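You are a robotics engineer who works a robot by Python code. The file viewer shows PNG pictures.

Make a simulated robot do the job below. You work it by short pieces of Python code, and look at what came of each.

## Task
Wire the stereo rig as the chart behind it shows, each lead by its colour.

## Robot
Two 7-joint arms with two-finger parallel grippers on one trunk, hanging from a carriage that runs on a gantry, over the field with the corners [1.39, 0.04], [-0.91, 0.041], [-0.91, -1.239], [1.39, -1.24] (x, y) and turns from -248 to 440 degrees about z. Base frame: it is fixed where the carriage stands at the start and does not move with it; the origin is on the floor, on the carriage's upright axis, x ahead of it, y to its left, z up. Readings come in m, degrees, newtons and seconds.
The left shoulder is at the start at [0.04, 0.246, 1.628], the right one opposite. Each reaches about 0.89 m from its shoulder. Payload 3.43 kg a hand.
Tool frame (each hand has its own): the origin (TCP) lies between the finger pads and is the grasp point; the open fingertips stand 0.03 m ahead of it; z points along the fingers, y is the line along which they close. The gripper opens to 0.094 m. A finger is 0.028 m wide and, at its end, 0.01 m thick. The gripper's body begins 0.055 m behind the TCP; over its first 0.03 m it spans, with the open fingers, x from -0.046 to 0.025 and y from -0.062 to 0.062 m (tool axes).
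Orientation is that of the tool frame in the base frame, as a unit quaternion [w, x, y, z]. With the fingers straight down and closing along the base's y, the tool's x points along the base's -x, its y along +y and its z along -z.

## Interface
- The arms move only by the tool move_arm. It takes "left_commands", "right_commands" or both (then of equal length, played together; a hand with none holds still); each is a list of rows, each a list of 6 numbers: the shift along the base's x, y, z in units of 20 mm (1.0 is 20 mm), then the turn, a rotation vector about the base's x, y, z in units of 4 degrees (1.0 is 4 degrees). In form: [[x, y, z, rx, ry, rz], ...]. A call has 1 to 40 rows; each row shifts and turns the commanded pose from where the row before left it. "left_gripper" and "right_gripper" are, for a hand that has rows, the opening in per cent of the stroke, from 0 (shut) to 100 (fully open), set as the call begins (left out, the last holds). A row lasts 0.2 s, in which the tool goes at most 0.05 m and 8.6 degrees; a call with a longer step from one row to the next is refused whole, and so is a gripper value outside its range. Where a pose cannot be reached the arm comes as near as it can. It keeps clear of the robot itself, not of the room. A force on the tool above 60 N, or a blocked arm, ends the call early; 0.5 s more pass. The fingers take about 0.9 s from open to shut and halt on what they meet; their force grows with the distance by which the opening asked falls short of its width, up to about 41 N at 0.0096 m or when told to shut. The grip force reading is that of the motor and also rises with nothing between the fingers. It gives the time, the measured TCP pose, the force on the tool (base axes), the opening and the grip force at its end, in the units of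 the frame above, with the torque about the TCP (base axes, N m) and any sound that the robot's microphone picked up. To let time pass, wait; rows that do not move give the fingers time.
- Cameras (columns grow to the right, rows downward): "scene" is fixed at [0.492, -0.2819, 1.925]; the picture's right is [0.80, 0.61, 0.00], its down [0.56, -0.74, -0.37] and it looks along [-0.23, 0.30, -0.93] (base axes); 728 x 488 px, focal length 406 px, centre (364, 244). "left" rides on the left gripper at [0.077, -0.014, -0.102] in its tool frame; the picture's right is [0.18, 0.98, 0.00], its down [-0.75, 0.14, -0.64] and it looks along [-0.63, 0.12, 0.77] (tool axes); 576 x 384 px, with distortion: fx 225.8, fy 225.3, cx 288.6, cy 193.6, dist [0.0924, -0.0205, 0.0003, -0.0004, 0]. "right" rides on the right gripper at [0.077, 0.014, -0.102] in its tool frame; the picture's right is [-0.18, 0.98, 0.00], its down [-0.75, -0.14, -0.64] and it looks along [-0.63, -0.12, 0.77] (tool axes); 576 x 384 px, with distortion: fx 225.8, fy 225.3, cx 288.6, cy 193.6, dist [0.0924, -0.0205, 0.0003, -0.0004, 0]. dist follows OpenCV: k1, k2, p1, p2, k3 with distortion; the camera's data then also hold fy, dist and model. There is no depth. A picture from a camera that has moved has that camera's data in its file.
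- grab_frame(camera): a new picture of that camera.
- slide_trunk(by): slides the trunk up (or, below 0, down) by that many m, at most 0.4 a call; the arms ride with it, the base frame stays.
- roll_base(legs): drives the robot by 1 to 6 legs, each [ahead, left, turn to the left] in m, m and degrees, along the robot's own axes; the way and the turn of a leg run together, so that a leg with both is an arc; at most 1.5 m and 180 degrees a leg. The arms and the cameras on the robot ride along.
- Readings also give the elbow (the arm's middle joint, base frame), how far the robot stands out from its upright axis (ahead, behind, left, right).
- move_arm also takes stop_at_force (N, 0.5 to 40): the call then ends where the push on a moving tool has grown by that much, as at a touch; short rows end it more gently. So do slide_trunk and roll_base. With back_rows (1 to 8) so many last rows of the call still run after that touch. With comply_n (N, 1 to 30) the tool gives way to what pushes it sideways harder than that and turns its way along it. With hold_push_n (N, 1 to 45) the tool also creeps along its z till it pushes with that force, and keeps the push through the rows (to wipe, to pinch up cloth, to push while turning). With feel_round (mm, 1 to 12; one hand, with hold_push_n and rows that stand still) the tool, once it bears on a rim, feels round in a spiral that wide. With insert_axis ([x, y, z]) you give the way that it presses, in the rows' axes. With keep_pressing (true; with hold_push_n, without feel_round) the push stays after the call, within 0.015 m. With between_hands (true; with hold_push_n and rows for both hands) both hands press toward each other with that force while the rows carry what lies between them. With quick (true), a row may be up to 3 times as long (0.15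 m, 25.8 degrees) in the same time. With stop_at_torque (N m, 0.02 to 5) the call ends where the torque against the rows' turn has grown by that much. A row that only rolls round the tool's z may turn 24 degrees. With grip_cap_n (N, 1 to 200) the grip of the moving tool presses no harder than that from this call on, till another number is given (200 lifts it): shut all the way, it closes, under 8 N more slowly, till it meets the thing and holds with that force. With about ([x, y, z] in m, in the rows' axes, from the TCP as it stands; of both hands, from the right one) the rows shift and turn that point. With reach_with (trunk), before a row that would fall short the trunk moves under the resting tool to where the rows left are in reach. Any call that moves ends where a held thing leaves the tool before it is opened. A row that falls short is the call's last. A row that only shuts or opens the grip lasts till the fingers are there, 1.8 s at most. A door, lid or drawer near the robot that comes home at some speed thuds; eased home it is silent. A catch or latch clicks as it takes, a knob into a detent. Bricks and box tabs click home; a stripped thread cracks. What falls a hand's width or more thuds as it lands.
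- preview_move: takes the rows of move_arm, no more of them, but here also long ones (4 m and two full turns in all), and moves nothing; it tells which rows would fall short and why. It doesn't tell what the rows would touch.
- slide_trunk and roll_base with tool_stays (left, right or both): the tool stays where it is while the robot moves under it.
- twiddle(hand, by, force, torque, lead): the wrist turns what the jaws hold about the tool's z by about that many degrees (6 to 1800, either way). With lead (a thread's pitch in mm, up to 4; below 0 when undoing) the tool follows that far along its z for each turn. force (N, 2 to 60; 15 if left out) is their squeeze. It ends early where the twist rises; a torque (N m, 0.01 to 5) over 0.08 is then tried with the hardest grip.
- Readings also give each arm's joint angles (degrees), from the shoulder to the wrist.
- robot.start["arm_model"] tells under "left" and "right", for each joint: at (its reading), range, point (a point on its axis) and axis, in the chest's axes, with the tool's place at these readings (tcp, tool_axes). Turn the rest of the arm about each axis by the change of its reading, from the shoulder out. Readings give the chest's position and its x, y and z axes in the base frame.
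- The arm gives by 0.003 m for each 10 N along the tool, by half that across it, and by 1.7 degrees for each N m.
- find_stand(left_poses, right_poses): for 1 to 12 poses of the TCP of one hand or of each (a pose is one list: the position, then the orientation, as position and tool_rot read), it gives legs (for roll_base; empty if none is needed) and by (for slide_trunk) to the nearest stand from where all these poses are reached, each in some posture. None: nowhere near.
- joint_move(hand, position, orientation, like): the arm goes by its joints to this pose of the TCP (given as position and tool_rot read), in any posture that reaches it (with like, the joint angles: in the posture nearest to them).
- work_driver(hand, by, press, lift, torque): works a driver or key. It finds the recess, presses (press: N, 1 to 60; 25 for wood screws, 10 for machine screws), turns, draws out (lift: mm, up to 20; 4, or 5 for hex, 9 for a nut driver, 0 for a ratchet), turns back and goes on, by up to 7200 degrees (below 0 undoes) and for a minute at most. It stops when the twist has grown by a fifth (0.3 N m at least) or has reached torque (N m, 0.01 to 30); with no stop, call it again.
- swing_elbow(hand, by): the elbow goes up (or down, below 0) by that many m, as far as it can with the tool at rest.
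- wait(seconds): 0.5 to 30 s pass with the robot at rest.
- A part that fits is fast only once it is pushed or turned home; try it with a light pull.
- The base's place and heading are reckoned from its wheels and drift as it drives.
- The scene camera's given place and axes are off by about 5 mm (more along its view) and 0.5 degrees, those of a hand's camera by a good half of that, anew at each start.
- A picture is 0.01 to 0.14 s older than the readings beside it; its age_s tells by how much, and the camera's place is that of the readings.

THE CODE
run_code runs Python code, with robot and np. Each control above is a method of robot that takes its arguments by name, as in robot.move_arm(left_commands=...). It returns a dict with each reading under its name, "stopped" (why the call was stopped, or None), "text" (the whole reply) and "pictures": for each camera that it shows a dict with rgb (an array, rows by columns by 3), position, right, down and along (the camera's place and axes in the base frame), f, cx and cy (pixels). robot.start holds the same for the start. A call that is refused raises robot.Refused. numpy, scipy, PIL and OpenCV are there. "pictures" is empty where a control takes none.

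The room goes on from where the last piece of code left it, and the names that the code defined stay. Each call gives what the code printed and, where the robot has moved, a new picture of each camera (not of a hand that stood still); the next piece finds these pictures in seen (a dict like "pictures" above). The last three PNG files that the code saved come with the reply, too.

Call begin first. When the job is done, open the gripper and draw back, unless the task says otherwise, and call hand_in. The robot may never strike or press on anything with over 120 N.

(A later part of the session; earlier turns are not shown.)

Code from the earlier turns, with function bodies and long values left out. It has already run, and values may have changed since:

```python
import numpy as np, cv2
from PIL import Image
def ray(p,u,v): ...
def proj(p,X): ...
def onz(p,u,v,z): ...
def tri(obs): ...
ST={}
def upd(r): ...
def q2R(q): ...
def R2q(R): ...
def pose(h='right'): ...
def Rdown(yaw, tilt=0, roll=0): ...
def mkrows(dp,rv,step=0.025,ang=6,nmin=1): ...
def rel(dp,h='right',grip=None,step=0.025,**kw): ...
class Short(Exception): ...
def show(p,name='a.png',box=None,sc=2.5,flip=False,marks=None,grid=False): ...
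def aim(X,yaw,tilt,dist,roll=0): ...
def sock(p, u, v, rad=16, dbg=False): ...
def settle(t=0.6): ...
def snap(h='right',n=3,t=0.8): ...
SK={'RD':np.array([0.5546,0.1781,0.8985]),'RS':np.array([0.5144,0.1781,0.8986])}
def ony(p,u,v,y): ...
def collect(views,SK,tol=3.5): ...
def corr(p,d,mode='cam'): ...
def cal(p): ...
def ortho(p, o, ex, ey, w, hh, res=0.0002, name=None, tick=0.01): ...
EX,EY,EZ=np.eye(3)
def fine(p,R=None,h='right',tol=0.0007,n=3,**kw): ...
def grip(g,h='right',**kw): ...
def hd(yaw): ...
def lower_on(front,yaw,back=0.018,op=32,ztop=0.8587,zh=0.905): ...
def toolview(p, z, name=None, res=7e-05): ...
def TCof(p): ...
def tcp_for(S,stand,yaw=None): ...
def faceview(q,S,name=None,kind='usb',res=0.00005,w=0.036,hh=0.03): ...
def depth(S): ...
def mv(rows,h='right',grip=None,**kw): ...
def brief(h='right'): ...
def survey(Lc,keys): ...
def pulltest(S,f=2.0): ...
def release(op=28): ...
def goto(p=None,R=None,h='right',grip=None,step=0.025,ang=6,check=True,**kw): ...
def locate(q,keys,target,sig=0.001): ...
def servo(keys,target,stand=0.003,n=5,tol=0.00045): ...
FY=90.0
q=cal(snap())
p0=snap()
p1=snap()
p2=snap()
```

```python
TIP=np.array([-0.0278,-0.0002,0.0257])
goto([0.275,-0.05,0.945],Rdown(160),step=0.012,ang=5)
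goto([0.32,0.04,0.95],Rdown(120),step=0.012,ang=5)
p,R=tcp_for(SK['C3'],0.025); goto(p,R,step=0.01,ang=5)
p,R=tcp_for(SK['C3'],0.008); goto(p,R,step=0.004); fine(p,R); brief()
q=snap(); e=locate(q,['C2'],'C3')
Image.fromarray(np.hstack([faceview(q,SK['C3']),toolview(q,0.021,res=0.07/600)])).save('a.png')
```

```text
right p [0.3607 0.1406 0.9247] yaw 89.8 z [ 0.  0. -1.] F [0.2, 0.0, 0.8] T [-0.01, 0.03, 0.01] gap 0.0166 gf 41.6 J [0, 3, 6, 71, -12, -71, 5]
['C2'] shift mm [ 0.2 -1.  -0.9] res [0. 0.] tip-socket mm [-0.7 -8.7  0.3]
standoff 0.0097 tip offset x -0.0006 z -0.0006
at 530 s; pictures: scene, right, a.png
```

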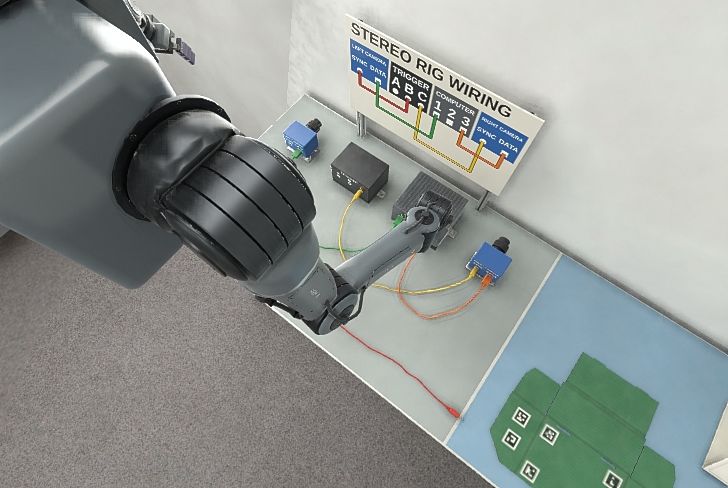

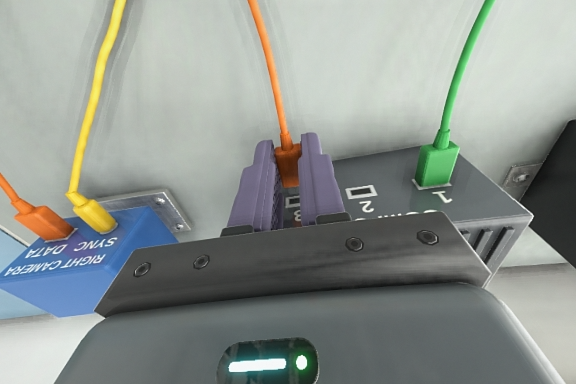

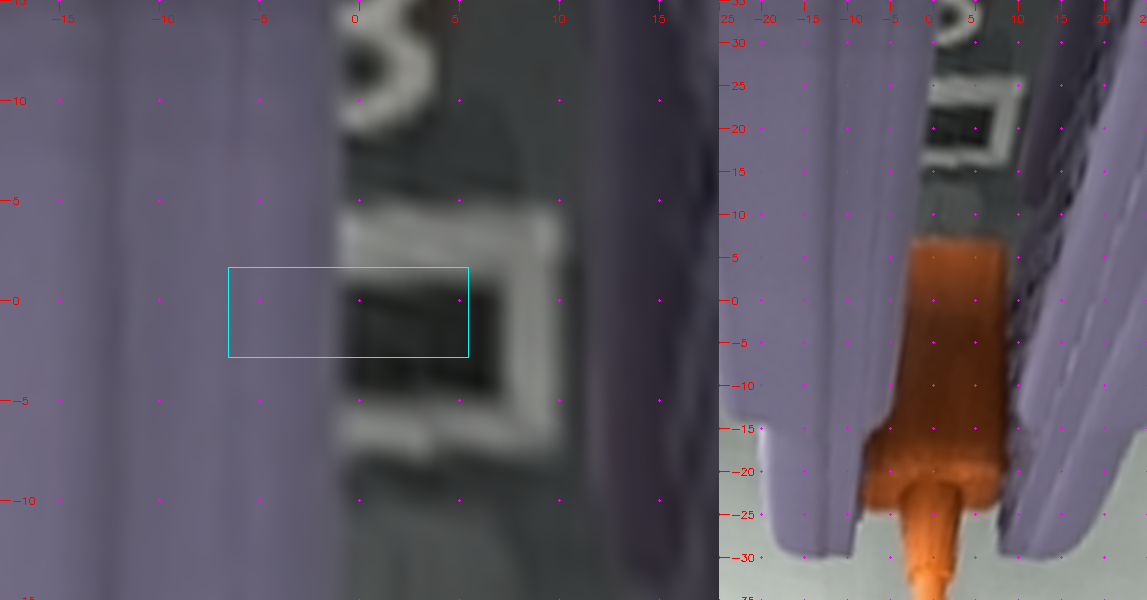

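```python
rel([0.0008,0.004,0.0],step=0.002); q=snap(); brief(); e=locate(q,['C2'],'C3')
if abs(e[0])>0.0005: rel([-e[0]*0.8,0,0])
o=rel(hd(FY)*0.012,step=0.0007,stop_at_force=5); brief(); print('depth',depth(SK['C3']))
q=snap(); brief(); e=locate(q,['C2'],'C3')
Image.fromarray(np.hstack([faceview(q,SK['C3']),toolview(q,0.021,res=0.07/600)])).save('a.png')
```

```text
right p [0.3611 0.1446 0.9241] yaw 89.8 z [ 0.  0. -1.] F [0.0, -0.9, 0.8] T [0.03, 0.0, 0.02] gap 0.0166 gf 40.5 J [0, 4, 6, 70, -12, -71, 5]
['C2'] shift mm [-0.1 -0.9 -0.8] res [0. 0.] tip-socket mm [ 0.2 -5.4 -0.3]
STOPPED stopped in row 17 (right hand): the force on the tool changed by as much as was asked; the
right p [0.3607 0.1534 0.9257] yaw 89.8 z [-0.004 -0.004 -1.   ] F [-2.8, -2.8, 0.4] T [-0.07, 0.05, 0.06] gap 0.0166 gf 40.9 J [1, 4, 6, 68, -12, -70, 5]
depth 0.0026644145061476554
right p [0.3607 0.1534 0.9257] yaw 89.8 z [-0.004 -0.001 -1.   ] F [-1.3, -1.0, 0.6] T [-0.04, 0.03, 0.05] gap 0.0166 gf 41.3 J [1, 4, 6, 68, -12, -70, 5]
['C2'] shift mm [-0.5  0.3  0.4] res [-0. -0.] tip-socket mm [ 0.4  2.4 -0.4]
standoff -0.0027 tip offset x -0.0001 z 0.0000
at 536 s; pictures: scene, right, a.png
```

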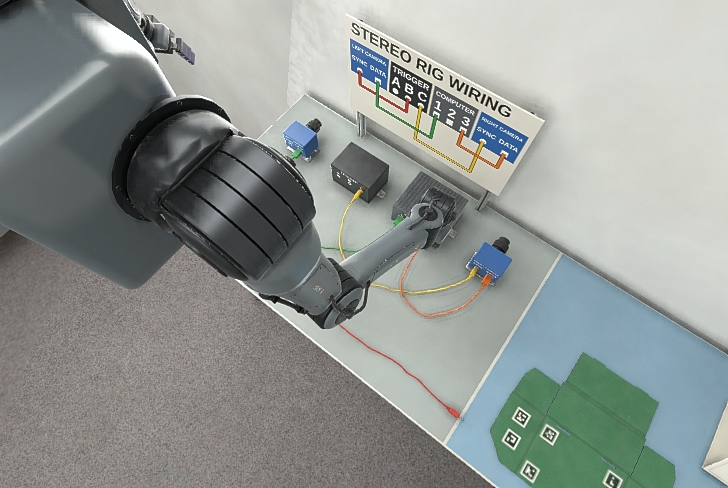

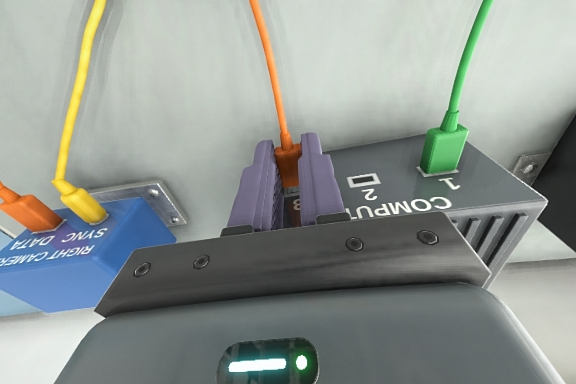

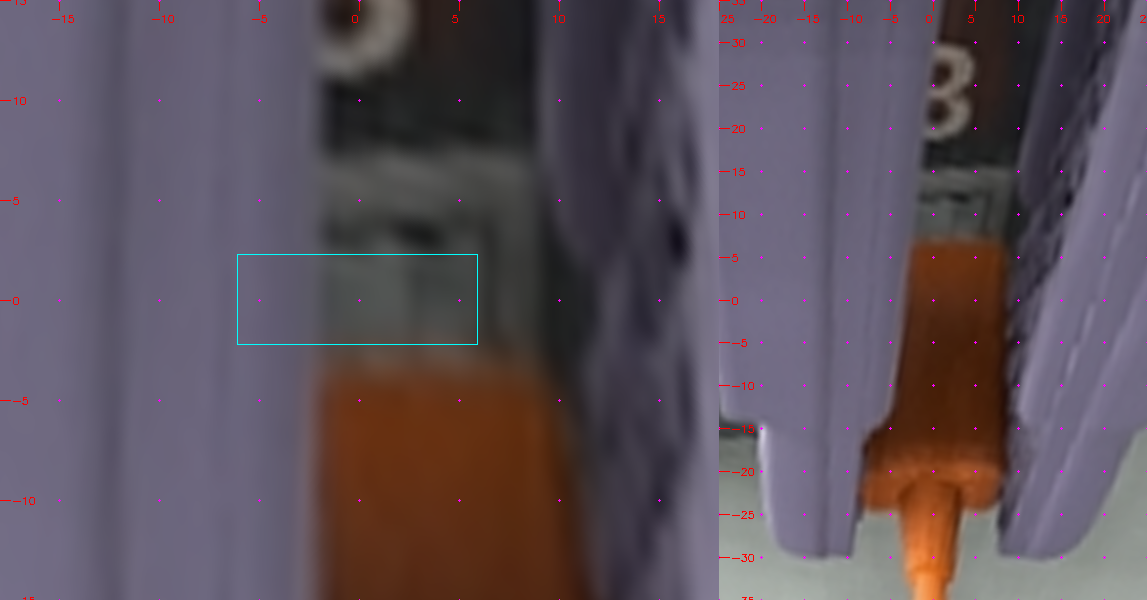

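```python
o=rel(hd(FY)*0.012+[-0.0003,0,0.0003],step=0.0007,stop_at_force=18); brief(); print('depth',depth(SK['C3']))
q=snap(); brief()
Image.fromarray(np.hstack([faceview(q,SK['C3']),toolview(q,0.021,res=0.07/600)])).save('a.png')
```

```text
HEARD snap
right p [0.361  0.1595 0.9245] yaw 89.8 z [-0.003 -0.014 -1.   ] F [-1.7, -13.4, 8.0] T [-0.15, 0.03, 0.04] gap 0.0166 gf 40.9 J [3, 4, 6, 66, -12, -71, 5]
depth 0.008507393487451248
right p [0.361  0.1595 0.9245] yaw 89.8 z [-0.003 -0.014 -1.   ] F [-2.2, -13.3, 7.5] T [-0.16, 0.05, 0.05] gap 0.0166 gf 40.9 J [3, 4, 6, 66, -12, -71, 5]
standoff -0.0085 tip offset x -0.0001 z -0.0011
at 541 s; pictures: scene, right, a.png
```

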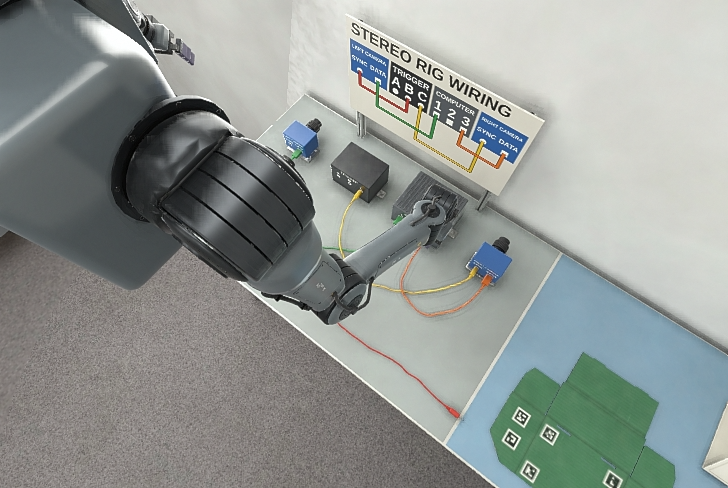

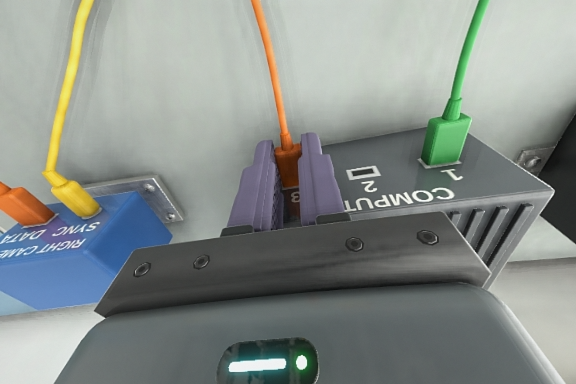

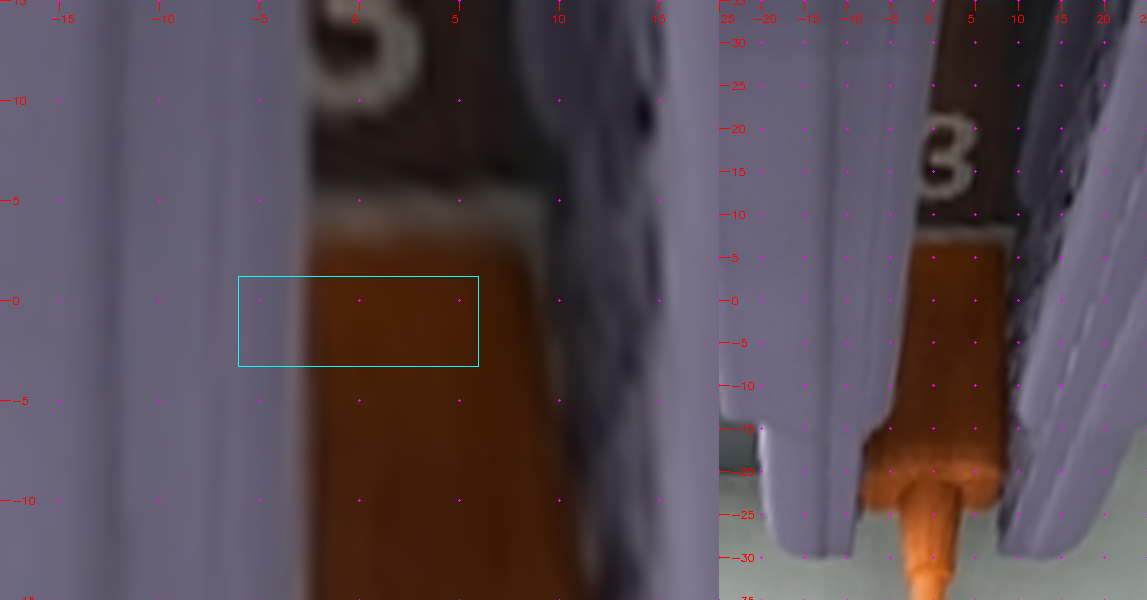

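```python
pulltest(SK['C3']); release(28)
goto([0.33,0.06,0.99],Rdown(90,5),grip=100)
q=snap(); show(q,'a.png',sc=2,flip=True)
goto([0.30,-0.03,0.98],Rdown(130),grip=50)
upd(robot.roll_base(legs=[[-0.04,0.06,0]])); print(ST['robot x, y, heading'])
goto([0.21,-0.145,0.915],Rdown(179)); brief()
q=cal(snap()); ortho(q,[0.19,-0.145,0.8557],hd(0),hd(90),0.07,0.04,0.00006,'b.png',tick=0.005)
```

```text
[(-14.6, 8.5), (-12.7, 8.4), (-10.4, 8.5), (-8.1, 8.5), (-5.3, 8.6), (-2.2, 8.5), (-2.0, 8.5), (-1.6, 8.5), (1.4, 8.5), (2.9, 8.5)]
right p [0.361  0.1592 0.9243] yaw 90.0 z [-0.003  0.    -1.   ] F [-1.3, 0.4, -2.6] T [-0.03, 0.05, 0.08] gap 0.0166 gf 40.9 J [2, 4, 6, 67, -12, -70, 5]
right p [0.362  0.1599 0.9261] yaw 89.8 z [ 0.003  0.003 -1.   ] F [-1.2, 0.5, -0.4] T [-0.03, -0.01, -0.01] gap 0.0265 gf 0.0 J [2, 4, 5, 68, -12, -70, 5]
[-0.0072, -0.2954, 89.9]
right p [ 0.2085 -0.1437  0.9145] yaw 179.2 z [ 0.01   0.002 -1.   ] F [0.1, 0.1, -1.3] T [-0.02, -0.02, -0.01] gap 0.0469 gf 0.0 J [-23, 32, -36, 97, -16, -58, -29]
at 563 s; pictures: scene, right, left, a.png, b.png
```

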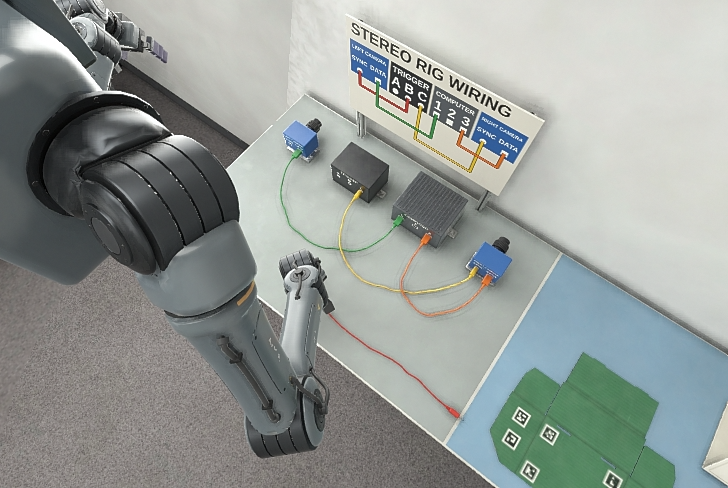

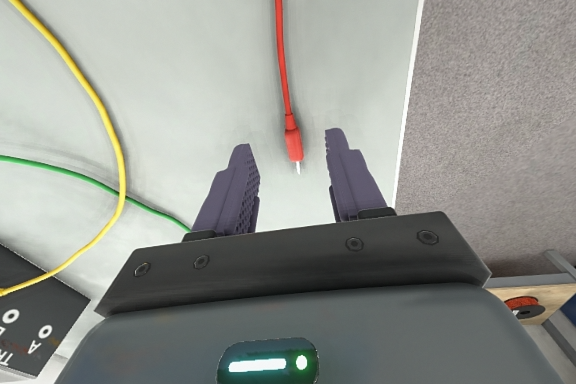

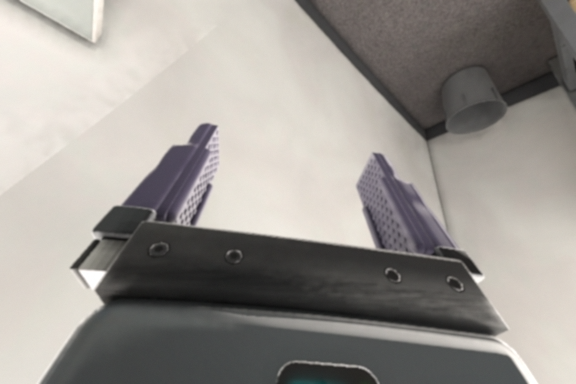

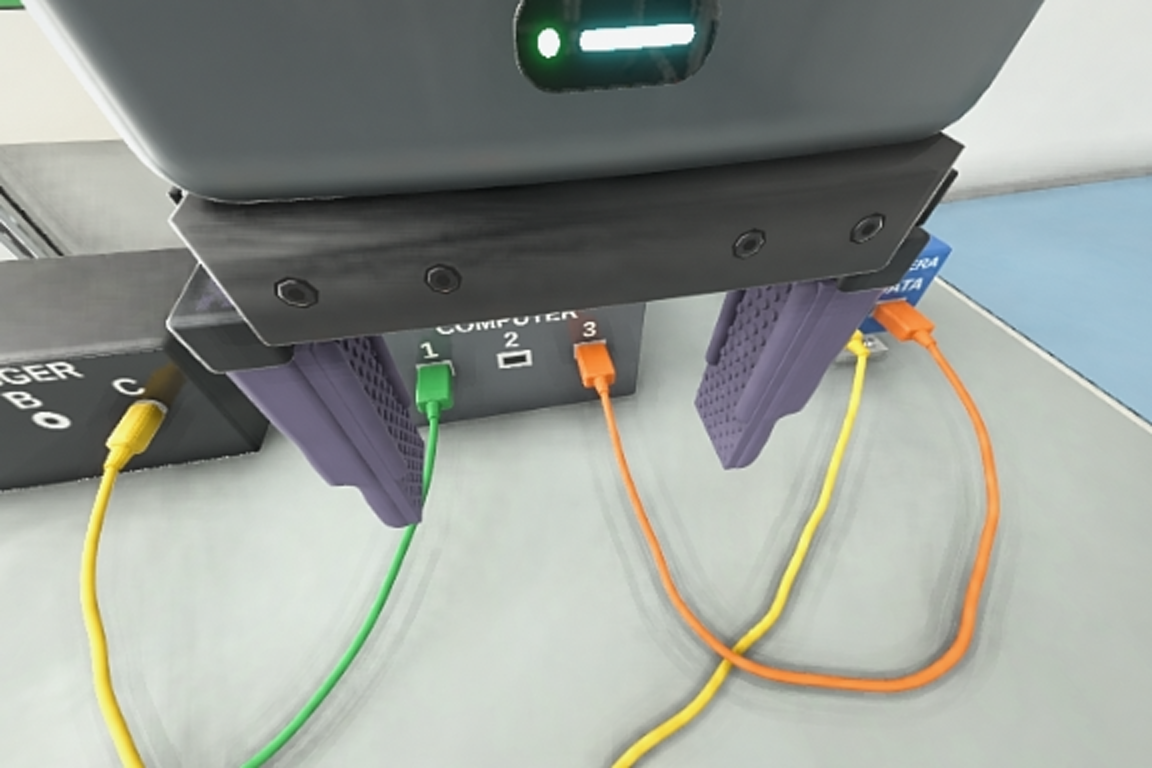

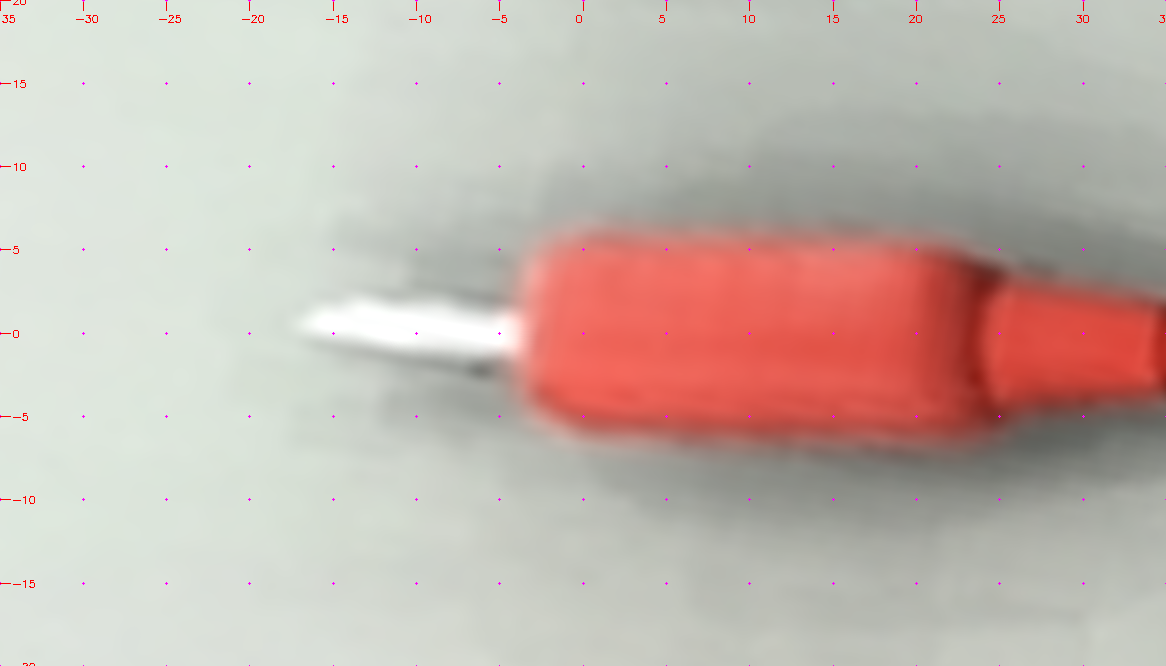

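```python
lower_on((0.187,-0.145),178.5,back=0.0185,op=26)
p0=snap()
grip(0,grip_cap_n=200); brief()
p1=snap()
rel([0,0,0.015],step=0.004); brief()
p2=snap()
Image.fromarray(np.hstack([toolview(p,0.024,res=0.0001) for p in (p0,p1,p2)])).save('a.png')
```

```text
STOPPED stopped in row 9 (right hand): the force on the tool changed by as much as was asked; the 
right p [ 0.2063 -0.1454  0.8804] yaw 178.5 z [ 0.002  0.006 -1.   ] F [-0.2, -0.7, 0.0] T [0.03, -0.01, 0.01] gap 0.0246 gf 0.1 J [-20, 30, -39, 89, -12, -53, -31]
right p [ 0.2063 -0.1455  0.8804] yaw 178.5 z [ 0.002  0.006 -1.   ] F [0.4, -0.3, -0.1] T [-0.01, 0.0, -0.02] gap 0.011 gf 40.7 J [-20, 30, -39, 89, -12, -53, -31]
right p [ 0.2055 -0.1463  0.8958] yaw 178.5 z [ 0.002  0.004 -1.   ] F [-0.4, 0.1, -0.7] T [-0.02, 0.03, 0.04] gap 0.011 gf 41.2 J [-22, 31, -38, 93, -13, -55, -30]
at 576 s; pictures: scene, right, a.png
```

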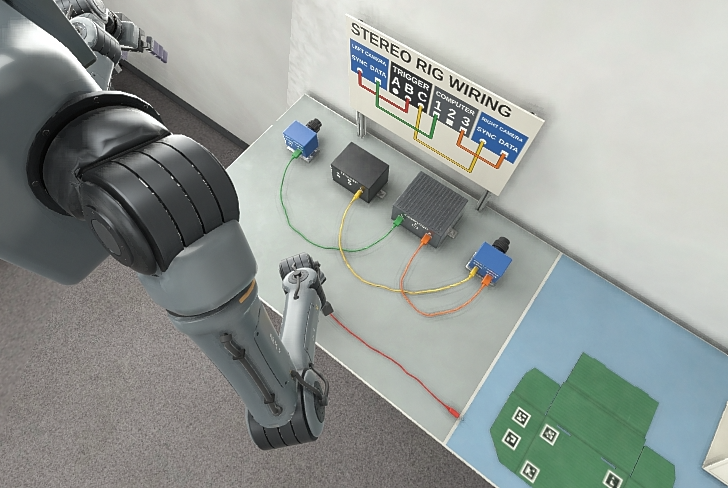

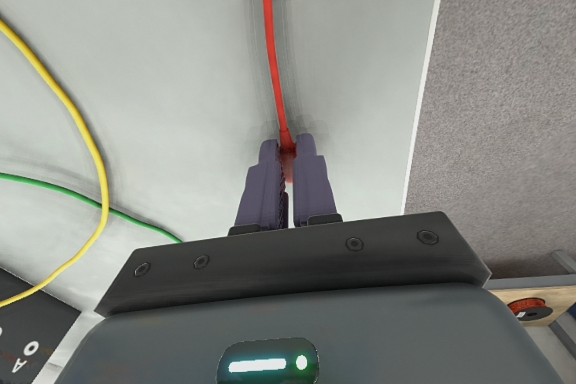

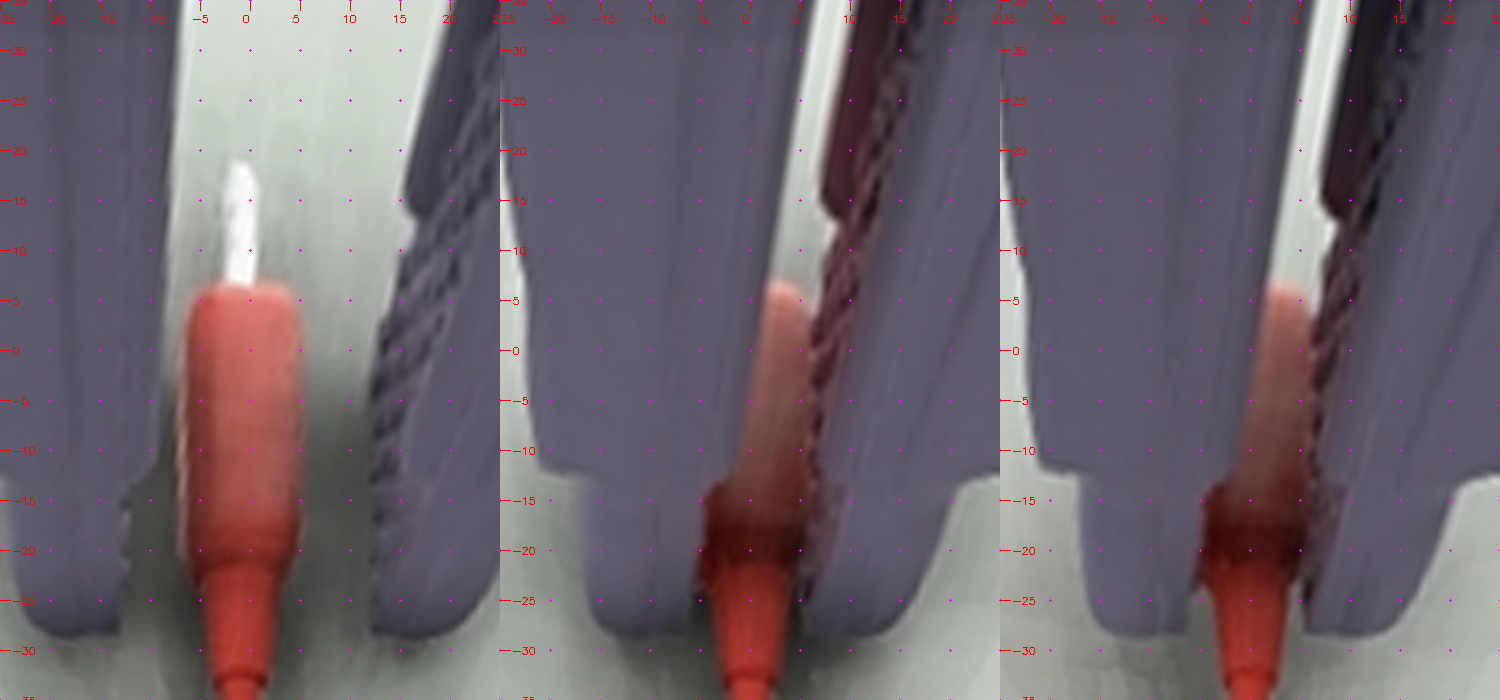

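```python
TIP=np.array([-0.0315,-0.0002,0.025])
goto([0.12,-0.13,0.90],Rdown(178),step=0.012)
upd(robot.roll_base(legs=[[0.0,0.14,0]])); upd(robot.roll_base(legs=[[0.0,0.14,0]])); brief(); print(ST['robot x, y, heading'])
goto([-0.23,-0.115,0.905],Rdown(172),step=0.012); brief()
```

```text
right p [-0.1606 -0.1293  0.901 ] yaw 178.4 z [ 0. -0. -1.] F [0.6, 0.2, 0.4] T [-0.02, -0.02, -0.03] gap 0.011 gf 41.3 J [-16, 23, -46, 90, -7, -62, -30]
[-0.2849, -0.2938, 90.1]
right p [-0.2307 -0.1124  0.9055] yaw 171.7 z [-0.    -0.002 -1.   ] F [0.0, -0.4, -0.1] T [-0.01, 0.0, 0.01] gap 0.011 gf 40.6 J [-11, 15, -52, 85, 0, -66, -27]
at 583 s; pictures: scene, right, left
```

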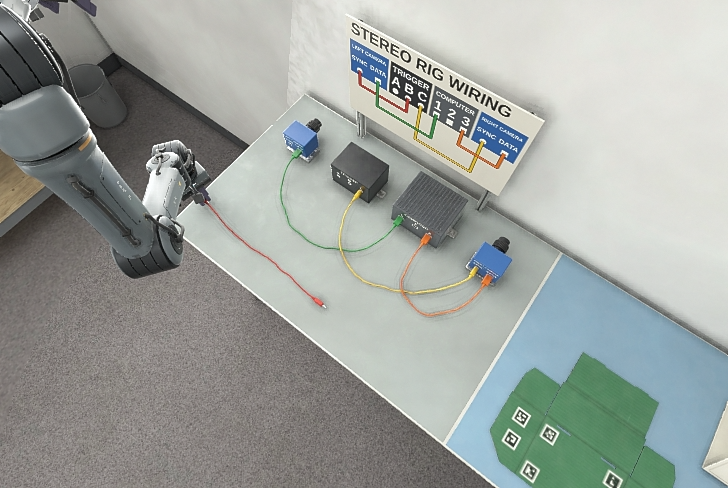

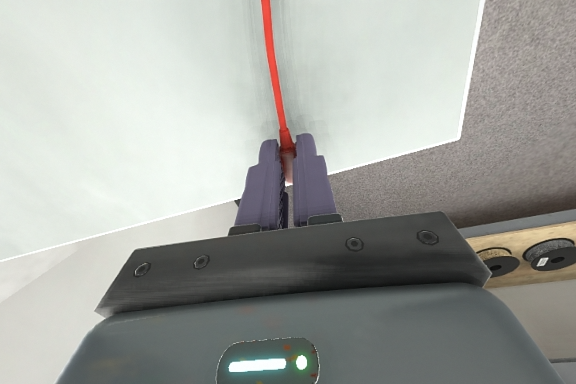

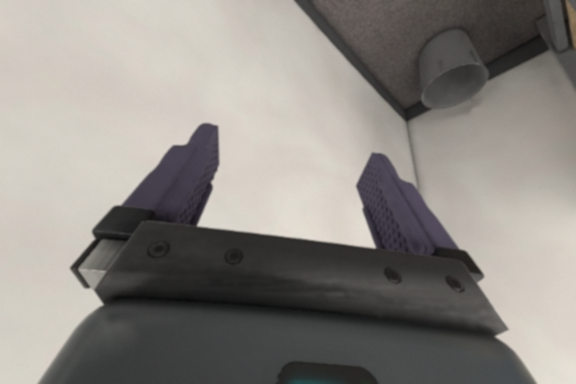

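```python
goto([-0.23,-0.105,0.935],Rdown(160),step=0.012,ang=5)
upd(robot.roll_base(legs=[[0.08,0.0,0]])); brief()
goto([-0.19,0.06,0.94],Rdown(115),step=0.01,ang=5)
p,R=tcp_for(SK['LS'],0.03); goto(p,R,step=0.008,ang=5)
p,R=tcp_for(SK['LS'],0.008); goto(p,R,step=0.004); fine(p,R); brief()
q=snap(); e=locate(q,['TA','TB'],'LS')
Image.fromarray(np.hstack([faceview(q,SK['LS'],kind='pin',w=0.02),faceview(q,SK['TA'],kind='pin',w=0.02),toolview(q,0.024,res=0.07/600)])).save('a.png')
```

```text
right p [-0.2281 -0.0287  0.9342] yaw 160.0 z [ 0.001  0.004 -1.   ] F [-0.1, 0.8, -0.3] T [0.05, 0.02, -0.02] gap 0.011 gf 40.9 J [-13, 15, -50, 91, 4, -71, -22]
right p [-0.1441  0.14    0.9253] yaw 90.2 z [ 0.003 -0.003 -1.   ] F [0.3, -0.2, -0.2] T [-0.01, -0.03, 0.0] gap 0.0105 gf 41.1 J [-6, -3, -15, 76, 15, -70, 0]
[] shift mm [0. 0. 0.] res [] tip-socket mm [ 0.8 -7.9  0.3]
standoff 0.0079 tip offset x 0.0008 z 0.0003
standoff 0.0078 tip offset x -0.1873 z 0.0009
at 596 s; pictures: scene, right, left, a.png
```

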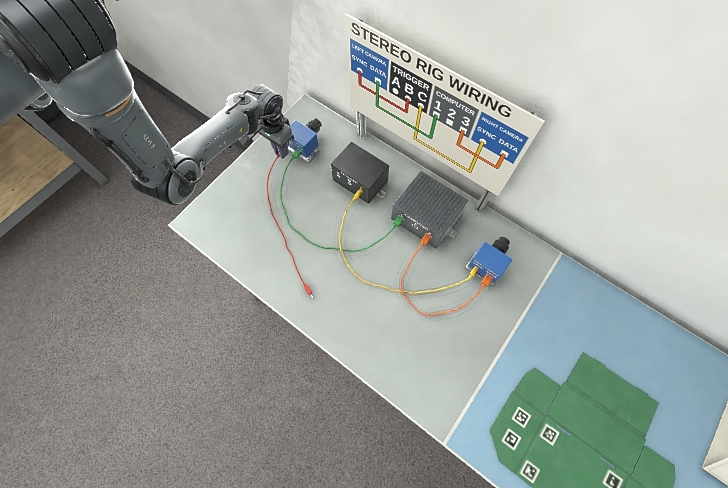

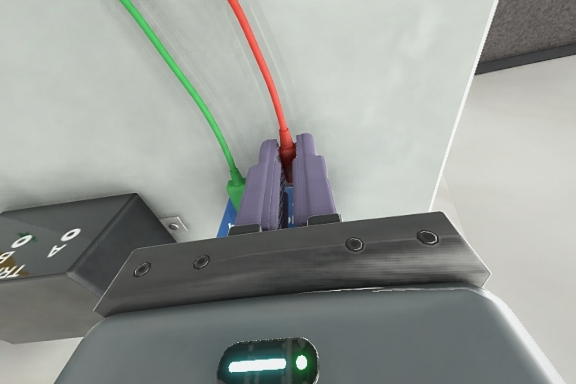

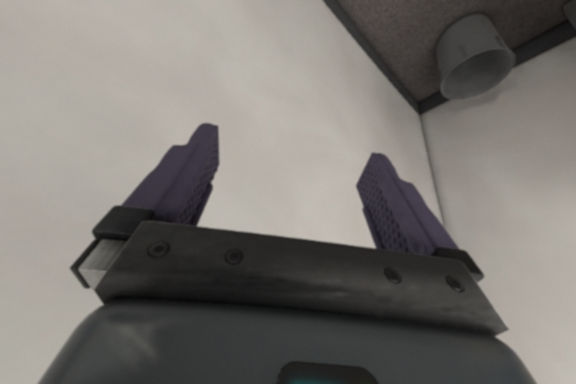

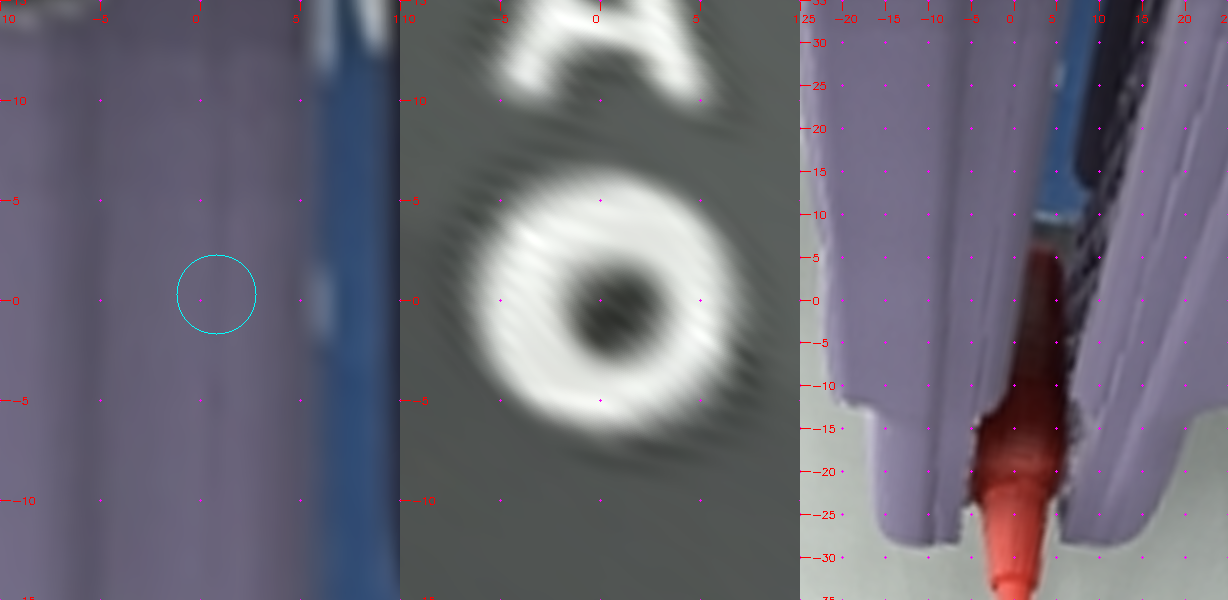

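```python
rel([-0.0007,0.005,-0.0002],step=0.002); q=snap(); brief()
Image.fromarray(np.hstack([faceview(q,SK['LS'],kind='pin',w=0.02),faceview(q,SK['TA'],kind='pin',w=0.02),toolview(q,0.024,res=0.07/600)])).save('a.png')
```

```text
right p [-0.1446  0.144   0.9235] yaw 90.2 z [ 0.003 -0.003 -1.   ] F [-0.4, -0.6, 0.0] T [-0.01, 0.01, 0.03] gap 0.0105 gf 40.8 J [-5, -3, -15, 75, 15, -70, 0]
standoff 0.0038 tip offset x 0.0002 z -0.0008
standoff 0.0037 tip offset x -0.1880 z -0.0001
at 598 s; pictures: scene, right, a.png
```

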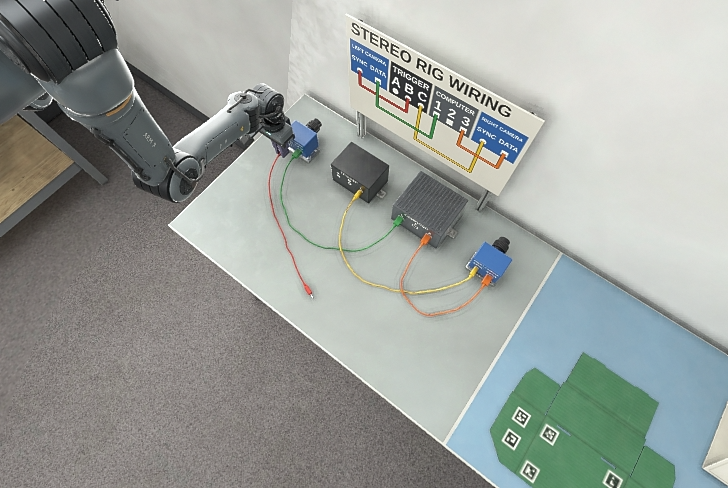

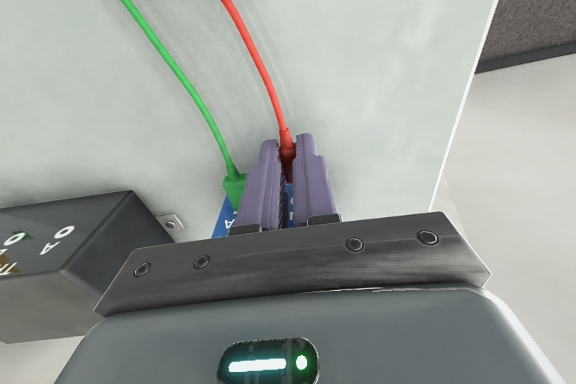

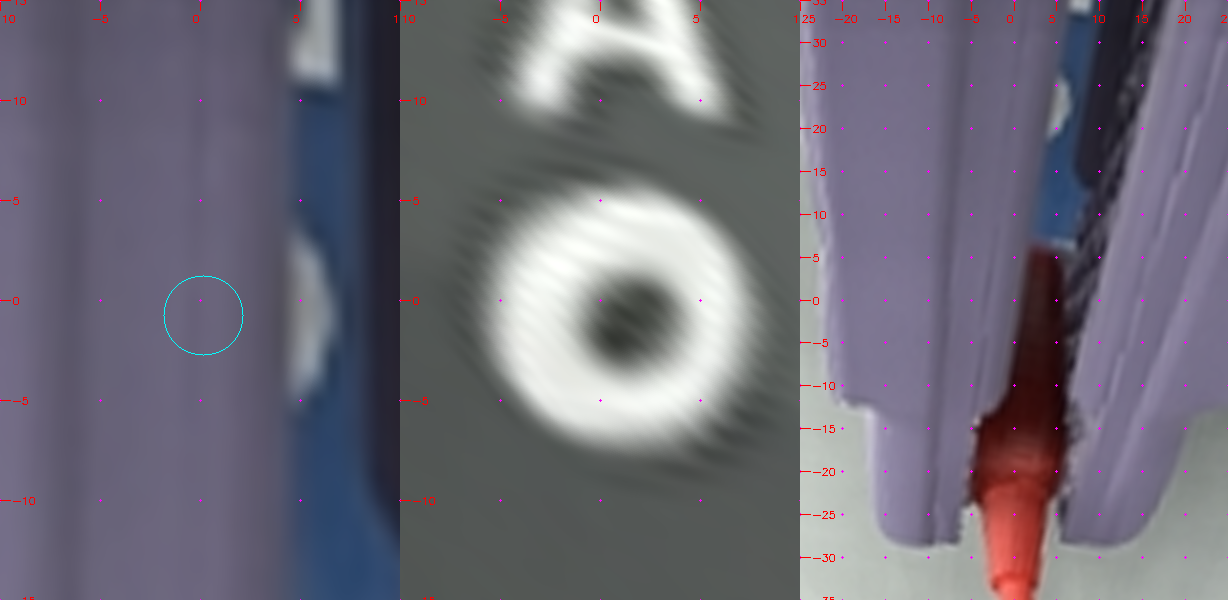

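```python
rel([0,0.0005,0.0004])
o=rel(hd(FY)*0.013,step=0.0007,stop_at_force=5); brief(); print('depth',depth(SK['LS']))
q=snap(); brief()
Image.fromarray(np.hstack([faceview(q,SK['LS'],kind='pin',w=0.02),faceview(q,SK['TA'],kind='pin',w=0.02),toolview(q,0.024,res=0.07/600)])).save('a.png')
```

```text
STOPPED stopped in row 17 (right hand): the force on the tool changed by as much as was asked; the
right p [-0.1446  0.1542  0.9244] yaw 90.2 z [ 0.001 -0.004 -1.   ] F [0.1, 1.3, -1.3] T [0.02, -0.01, -0.03] gap 0.0105 gf 40.5 J [-3, -4, -15, 73, 15, -71, 0]
depth 0.0064793797870443814
right p [-0.1446  0.1541  0.9244] yaw 90.2 z [ 0.001 -0.004 -1.   ] F [0.5, 2.3, -1.0] T [0.02, 0.02, 0.01] gap 0.0105 gf 40.7 J [-3, -4, -15, 73, 15, -70, 0]
standoff -0.0075 tip offset x -0.0000 z -0.0003
standoff -0.0076 tip offset x -0.1881 z 0.0004
at 603 s; pictures: scene, right, a.png
```

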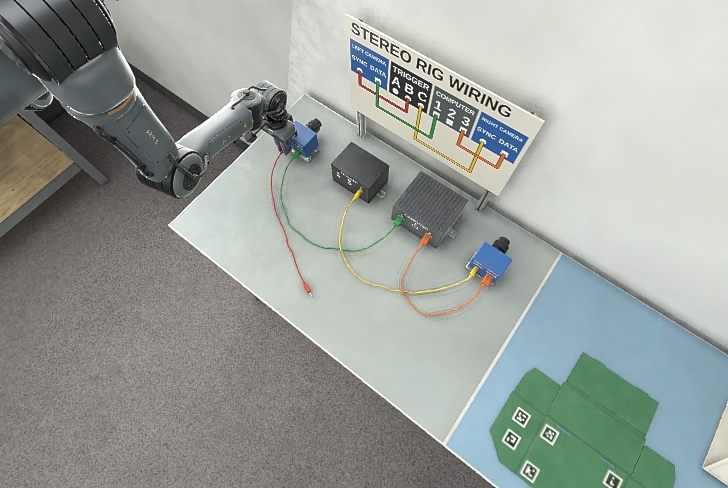

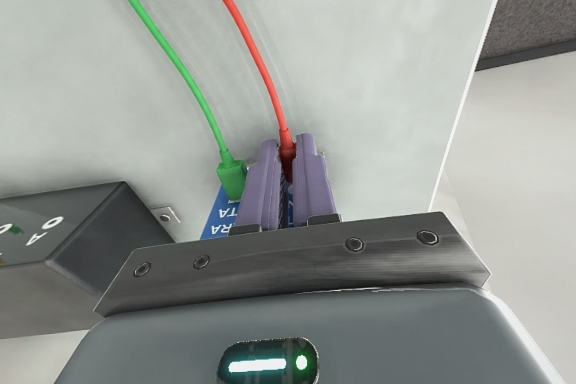

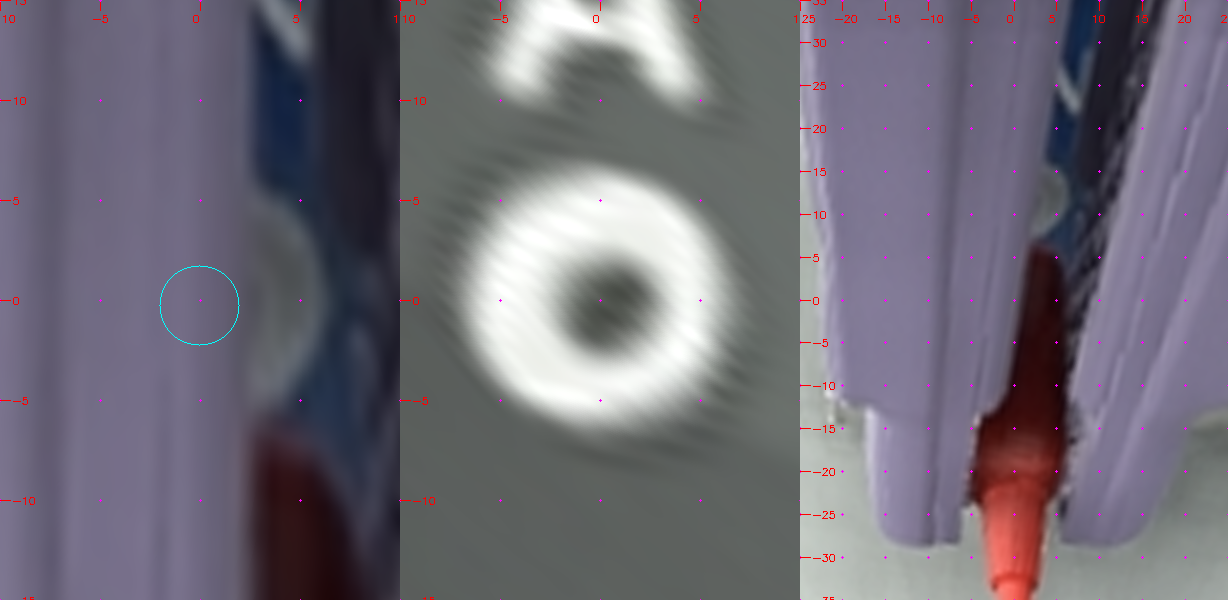

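```python
o=rel(hd(FY)*0.013,step=0.0007,stop_at_force=16); brief(); print('depth',depth(SK['LS']))
q=snap(); brief()
Image.fromarray(np.hstack([faceview(q,SK['LS'],kind='pin'),toolview(q,0.024,res=0.07/600)])).save('a.png')
```

```text
HEARD snap
right p [-0.145   0.1612  0.9238] yaw 90.2 z [ 0.001 -0.016 -1.   ] F [1.0, -9.1, 4.8] T [-0.06, -0.03, 0.01] gap 0.0105 gf 40.5 J [-1, -4, -14, 71, 15, -71, 0]
depth 0.013192990869066834
right p [-0.145   0.1613  0.9238] yaw 90.2 z [ 0.001 -0.016 -1.   ] F [0.1, -8.8, 5.2] T [-0.11, -0.05, -0.01] gap 0.0105 gf 40.2 J [-1, -4, -14, 71, 15, -71, 0]
standoff -0.0138 tip offset x 0.0005 z -0.0005
at 608 s; pictures: scene, right, a.png
```

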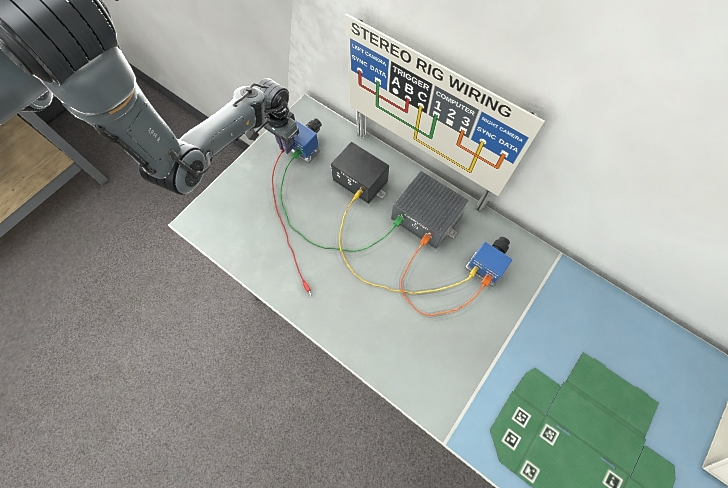

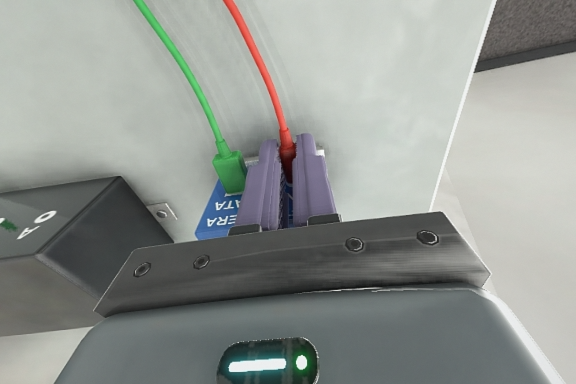

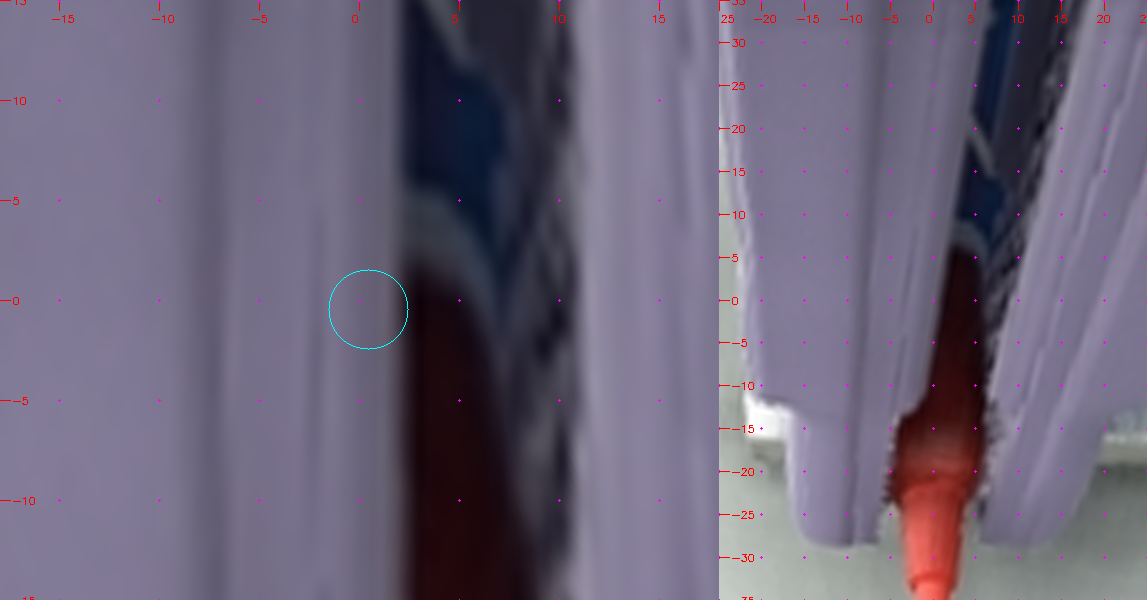

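```python
o=rel(hd(FY)*0.002,step=0.0005,stop_at_force=8); settle(); brief(); print('depth',depth(SK['LS']))
pulltest(SK['LS']); release(22)
goto([-0.12,0.08,0.98],Rdown(90,5),grip=100)
q=snap(); show(q,'a.png',sc=2,flip=True)
goto([-0.06,0.0,0.99],Rdown(70),grip=50)
upd(robot.roll_base(legs=[[-0.05,-0.17,0]])); print(ST['robot x, y, heading'])
goto([0.17,-0.115,0.94],Rdown(0))
goto([0.18,-0.125,0.915],Rdown(-20)); brief()
q=cal(snap()); ortho(q,[0.19,-0.13,0.8557],hd(0),hd(90),0.1,0.07,0.00008,'b.png',tick=0.005)
```

```text
STOPPED stopped in row 4 (right hand): the force on the tool changed by as much as was asked; the 
right p [-0.144   0.1617  0.9243] yaw 90.2 z [-0.003 -0.006 -1.   ] F [-0.8, -4.2, 2.3] T [-0.04, 0.01, 0.03] gap 0.0105 gf 40.6 J [-2, -4, -14, 72, 14, -71, 0]
depth 0.013943647253982477
[(-3.9, 13.9), (-3.9, 13.9), (-2.2, 13.9), (-0.3, 14.0), (0.4, 14.0), (-0.8, 14.0), (3.1, 14.0)]
right p [-0.1439  0.1616  0.9242] yaw 90.3 z [-0.003 -0.003 -1.   ] F [-1.6, -0.3, -2.4] T [-0.07, 0.01, 0.06] gap 0.0105 gf 41.1 J [-2, -4, -14, 72, 14, -70, 0]
right p [-0.1442  0.1621  0.925 ] yaw 90.3 z [-0.003 -0.003 -1.   ] F [0.0, 0.0, -0.1] T [0.01, 0.03, -0.01] gap 0.0205 gf 0.0 J [-2, -4, -14, 72, 14, -71, 0]
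[-0.1145, -0.2655, 89.9]
right p [ 0.1786 -0.1259  0.916 ] yaw -20.1 z [ 0.  0. -1.] F [0.0, -0.8, 0.2] T [0.01, 0.0, 0.02] gap 0.0466 gf 0.0 J [-37, -10, 16, 98, -4, -59, 94]
at 631 s; pictures: scene, right, left, a.png, b.png
```

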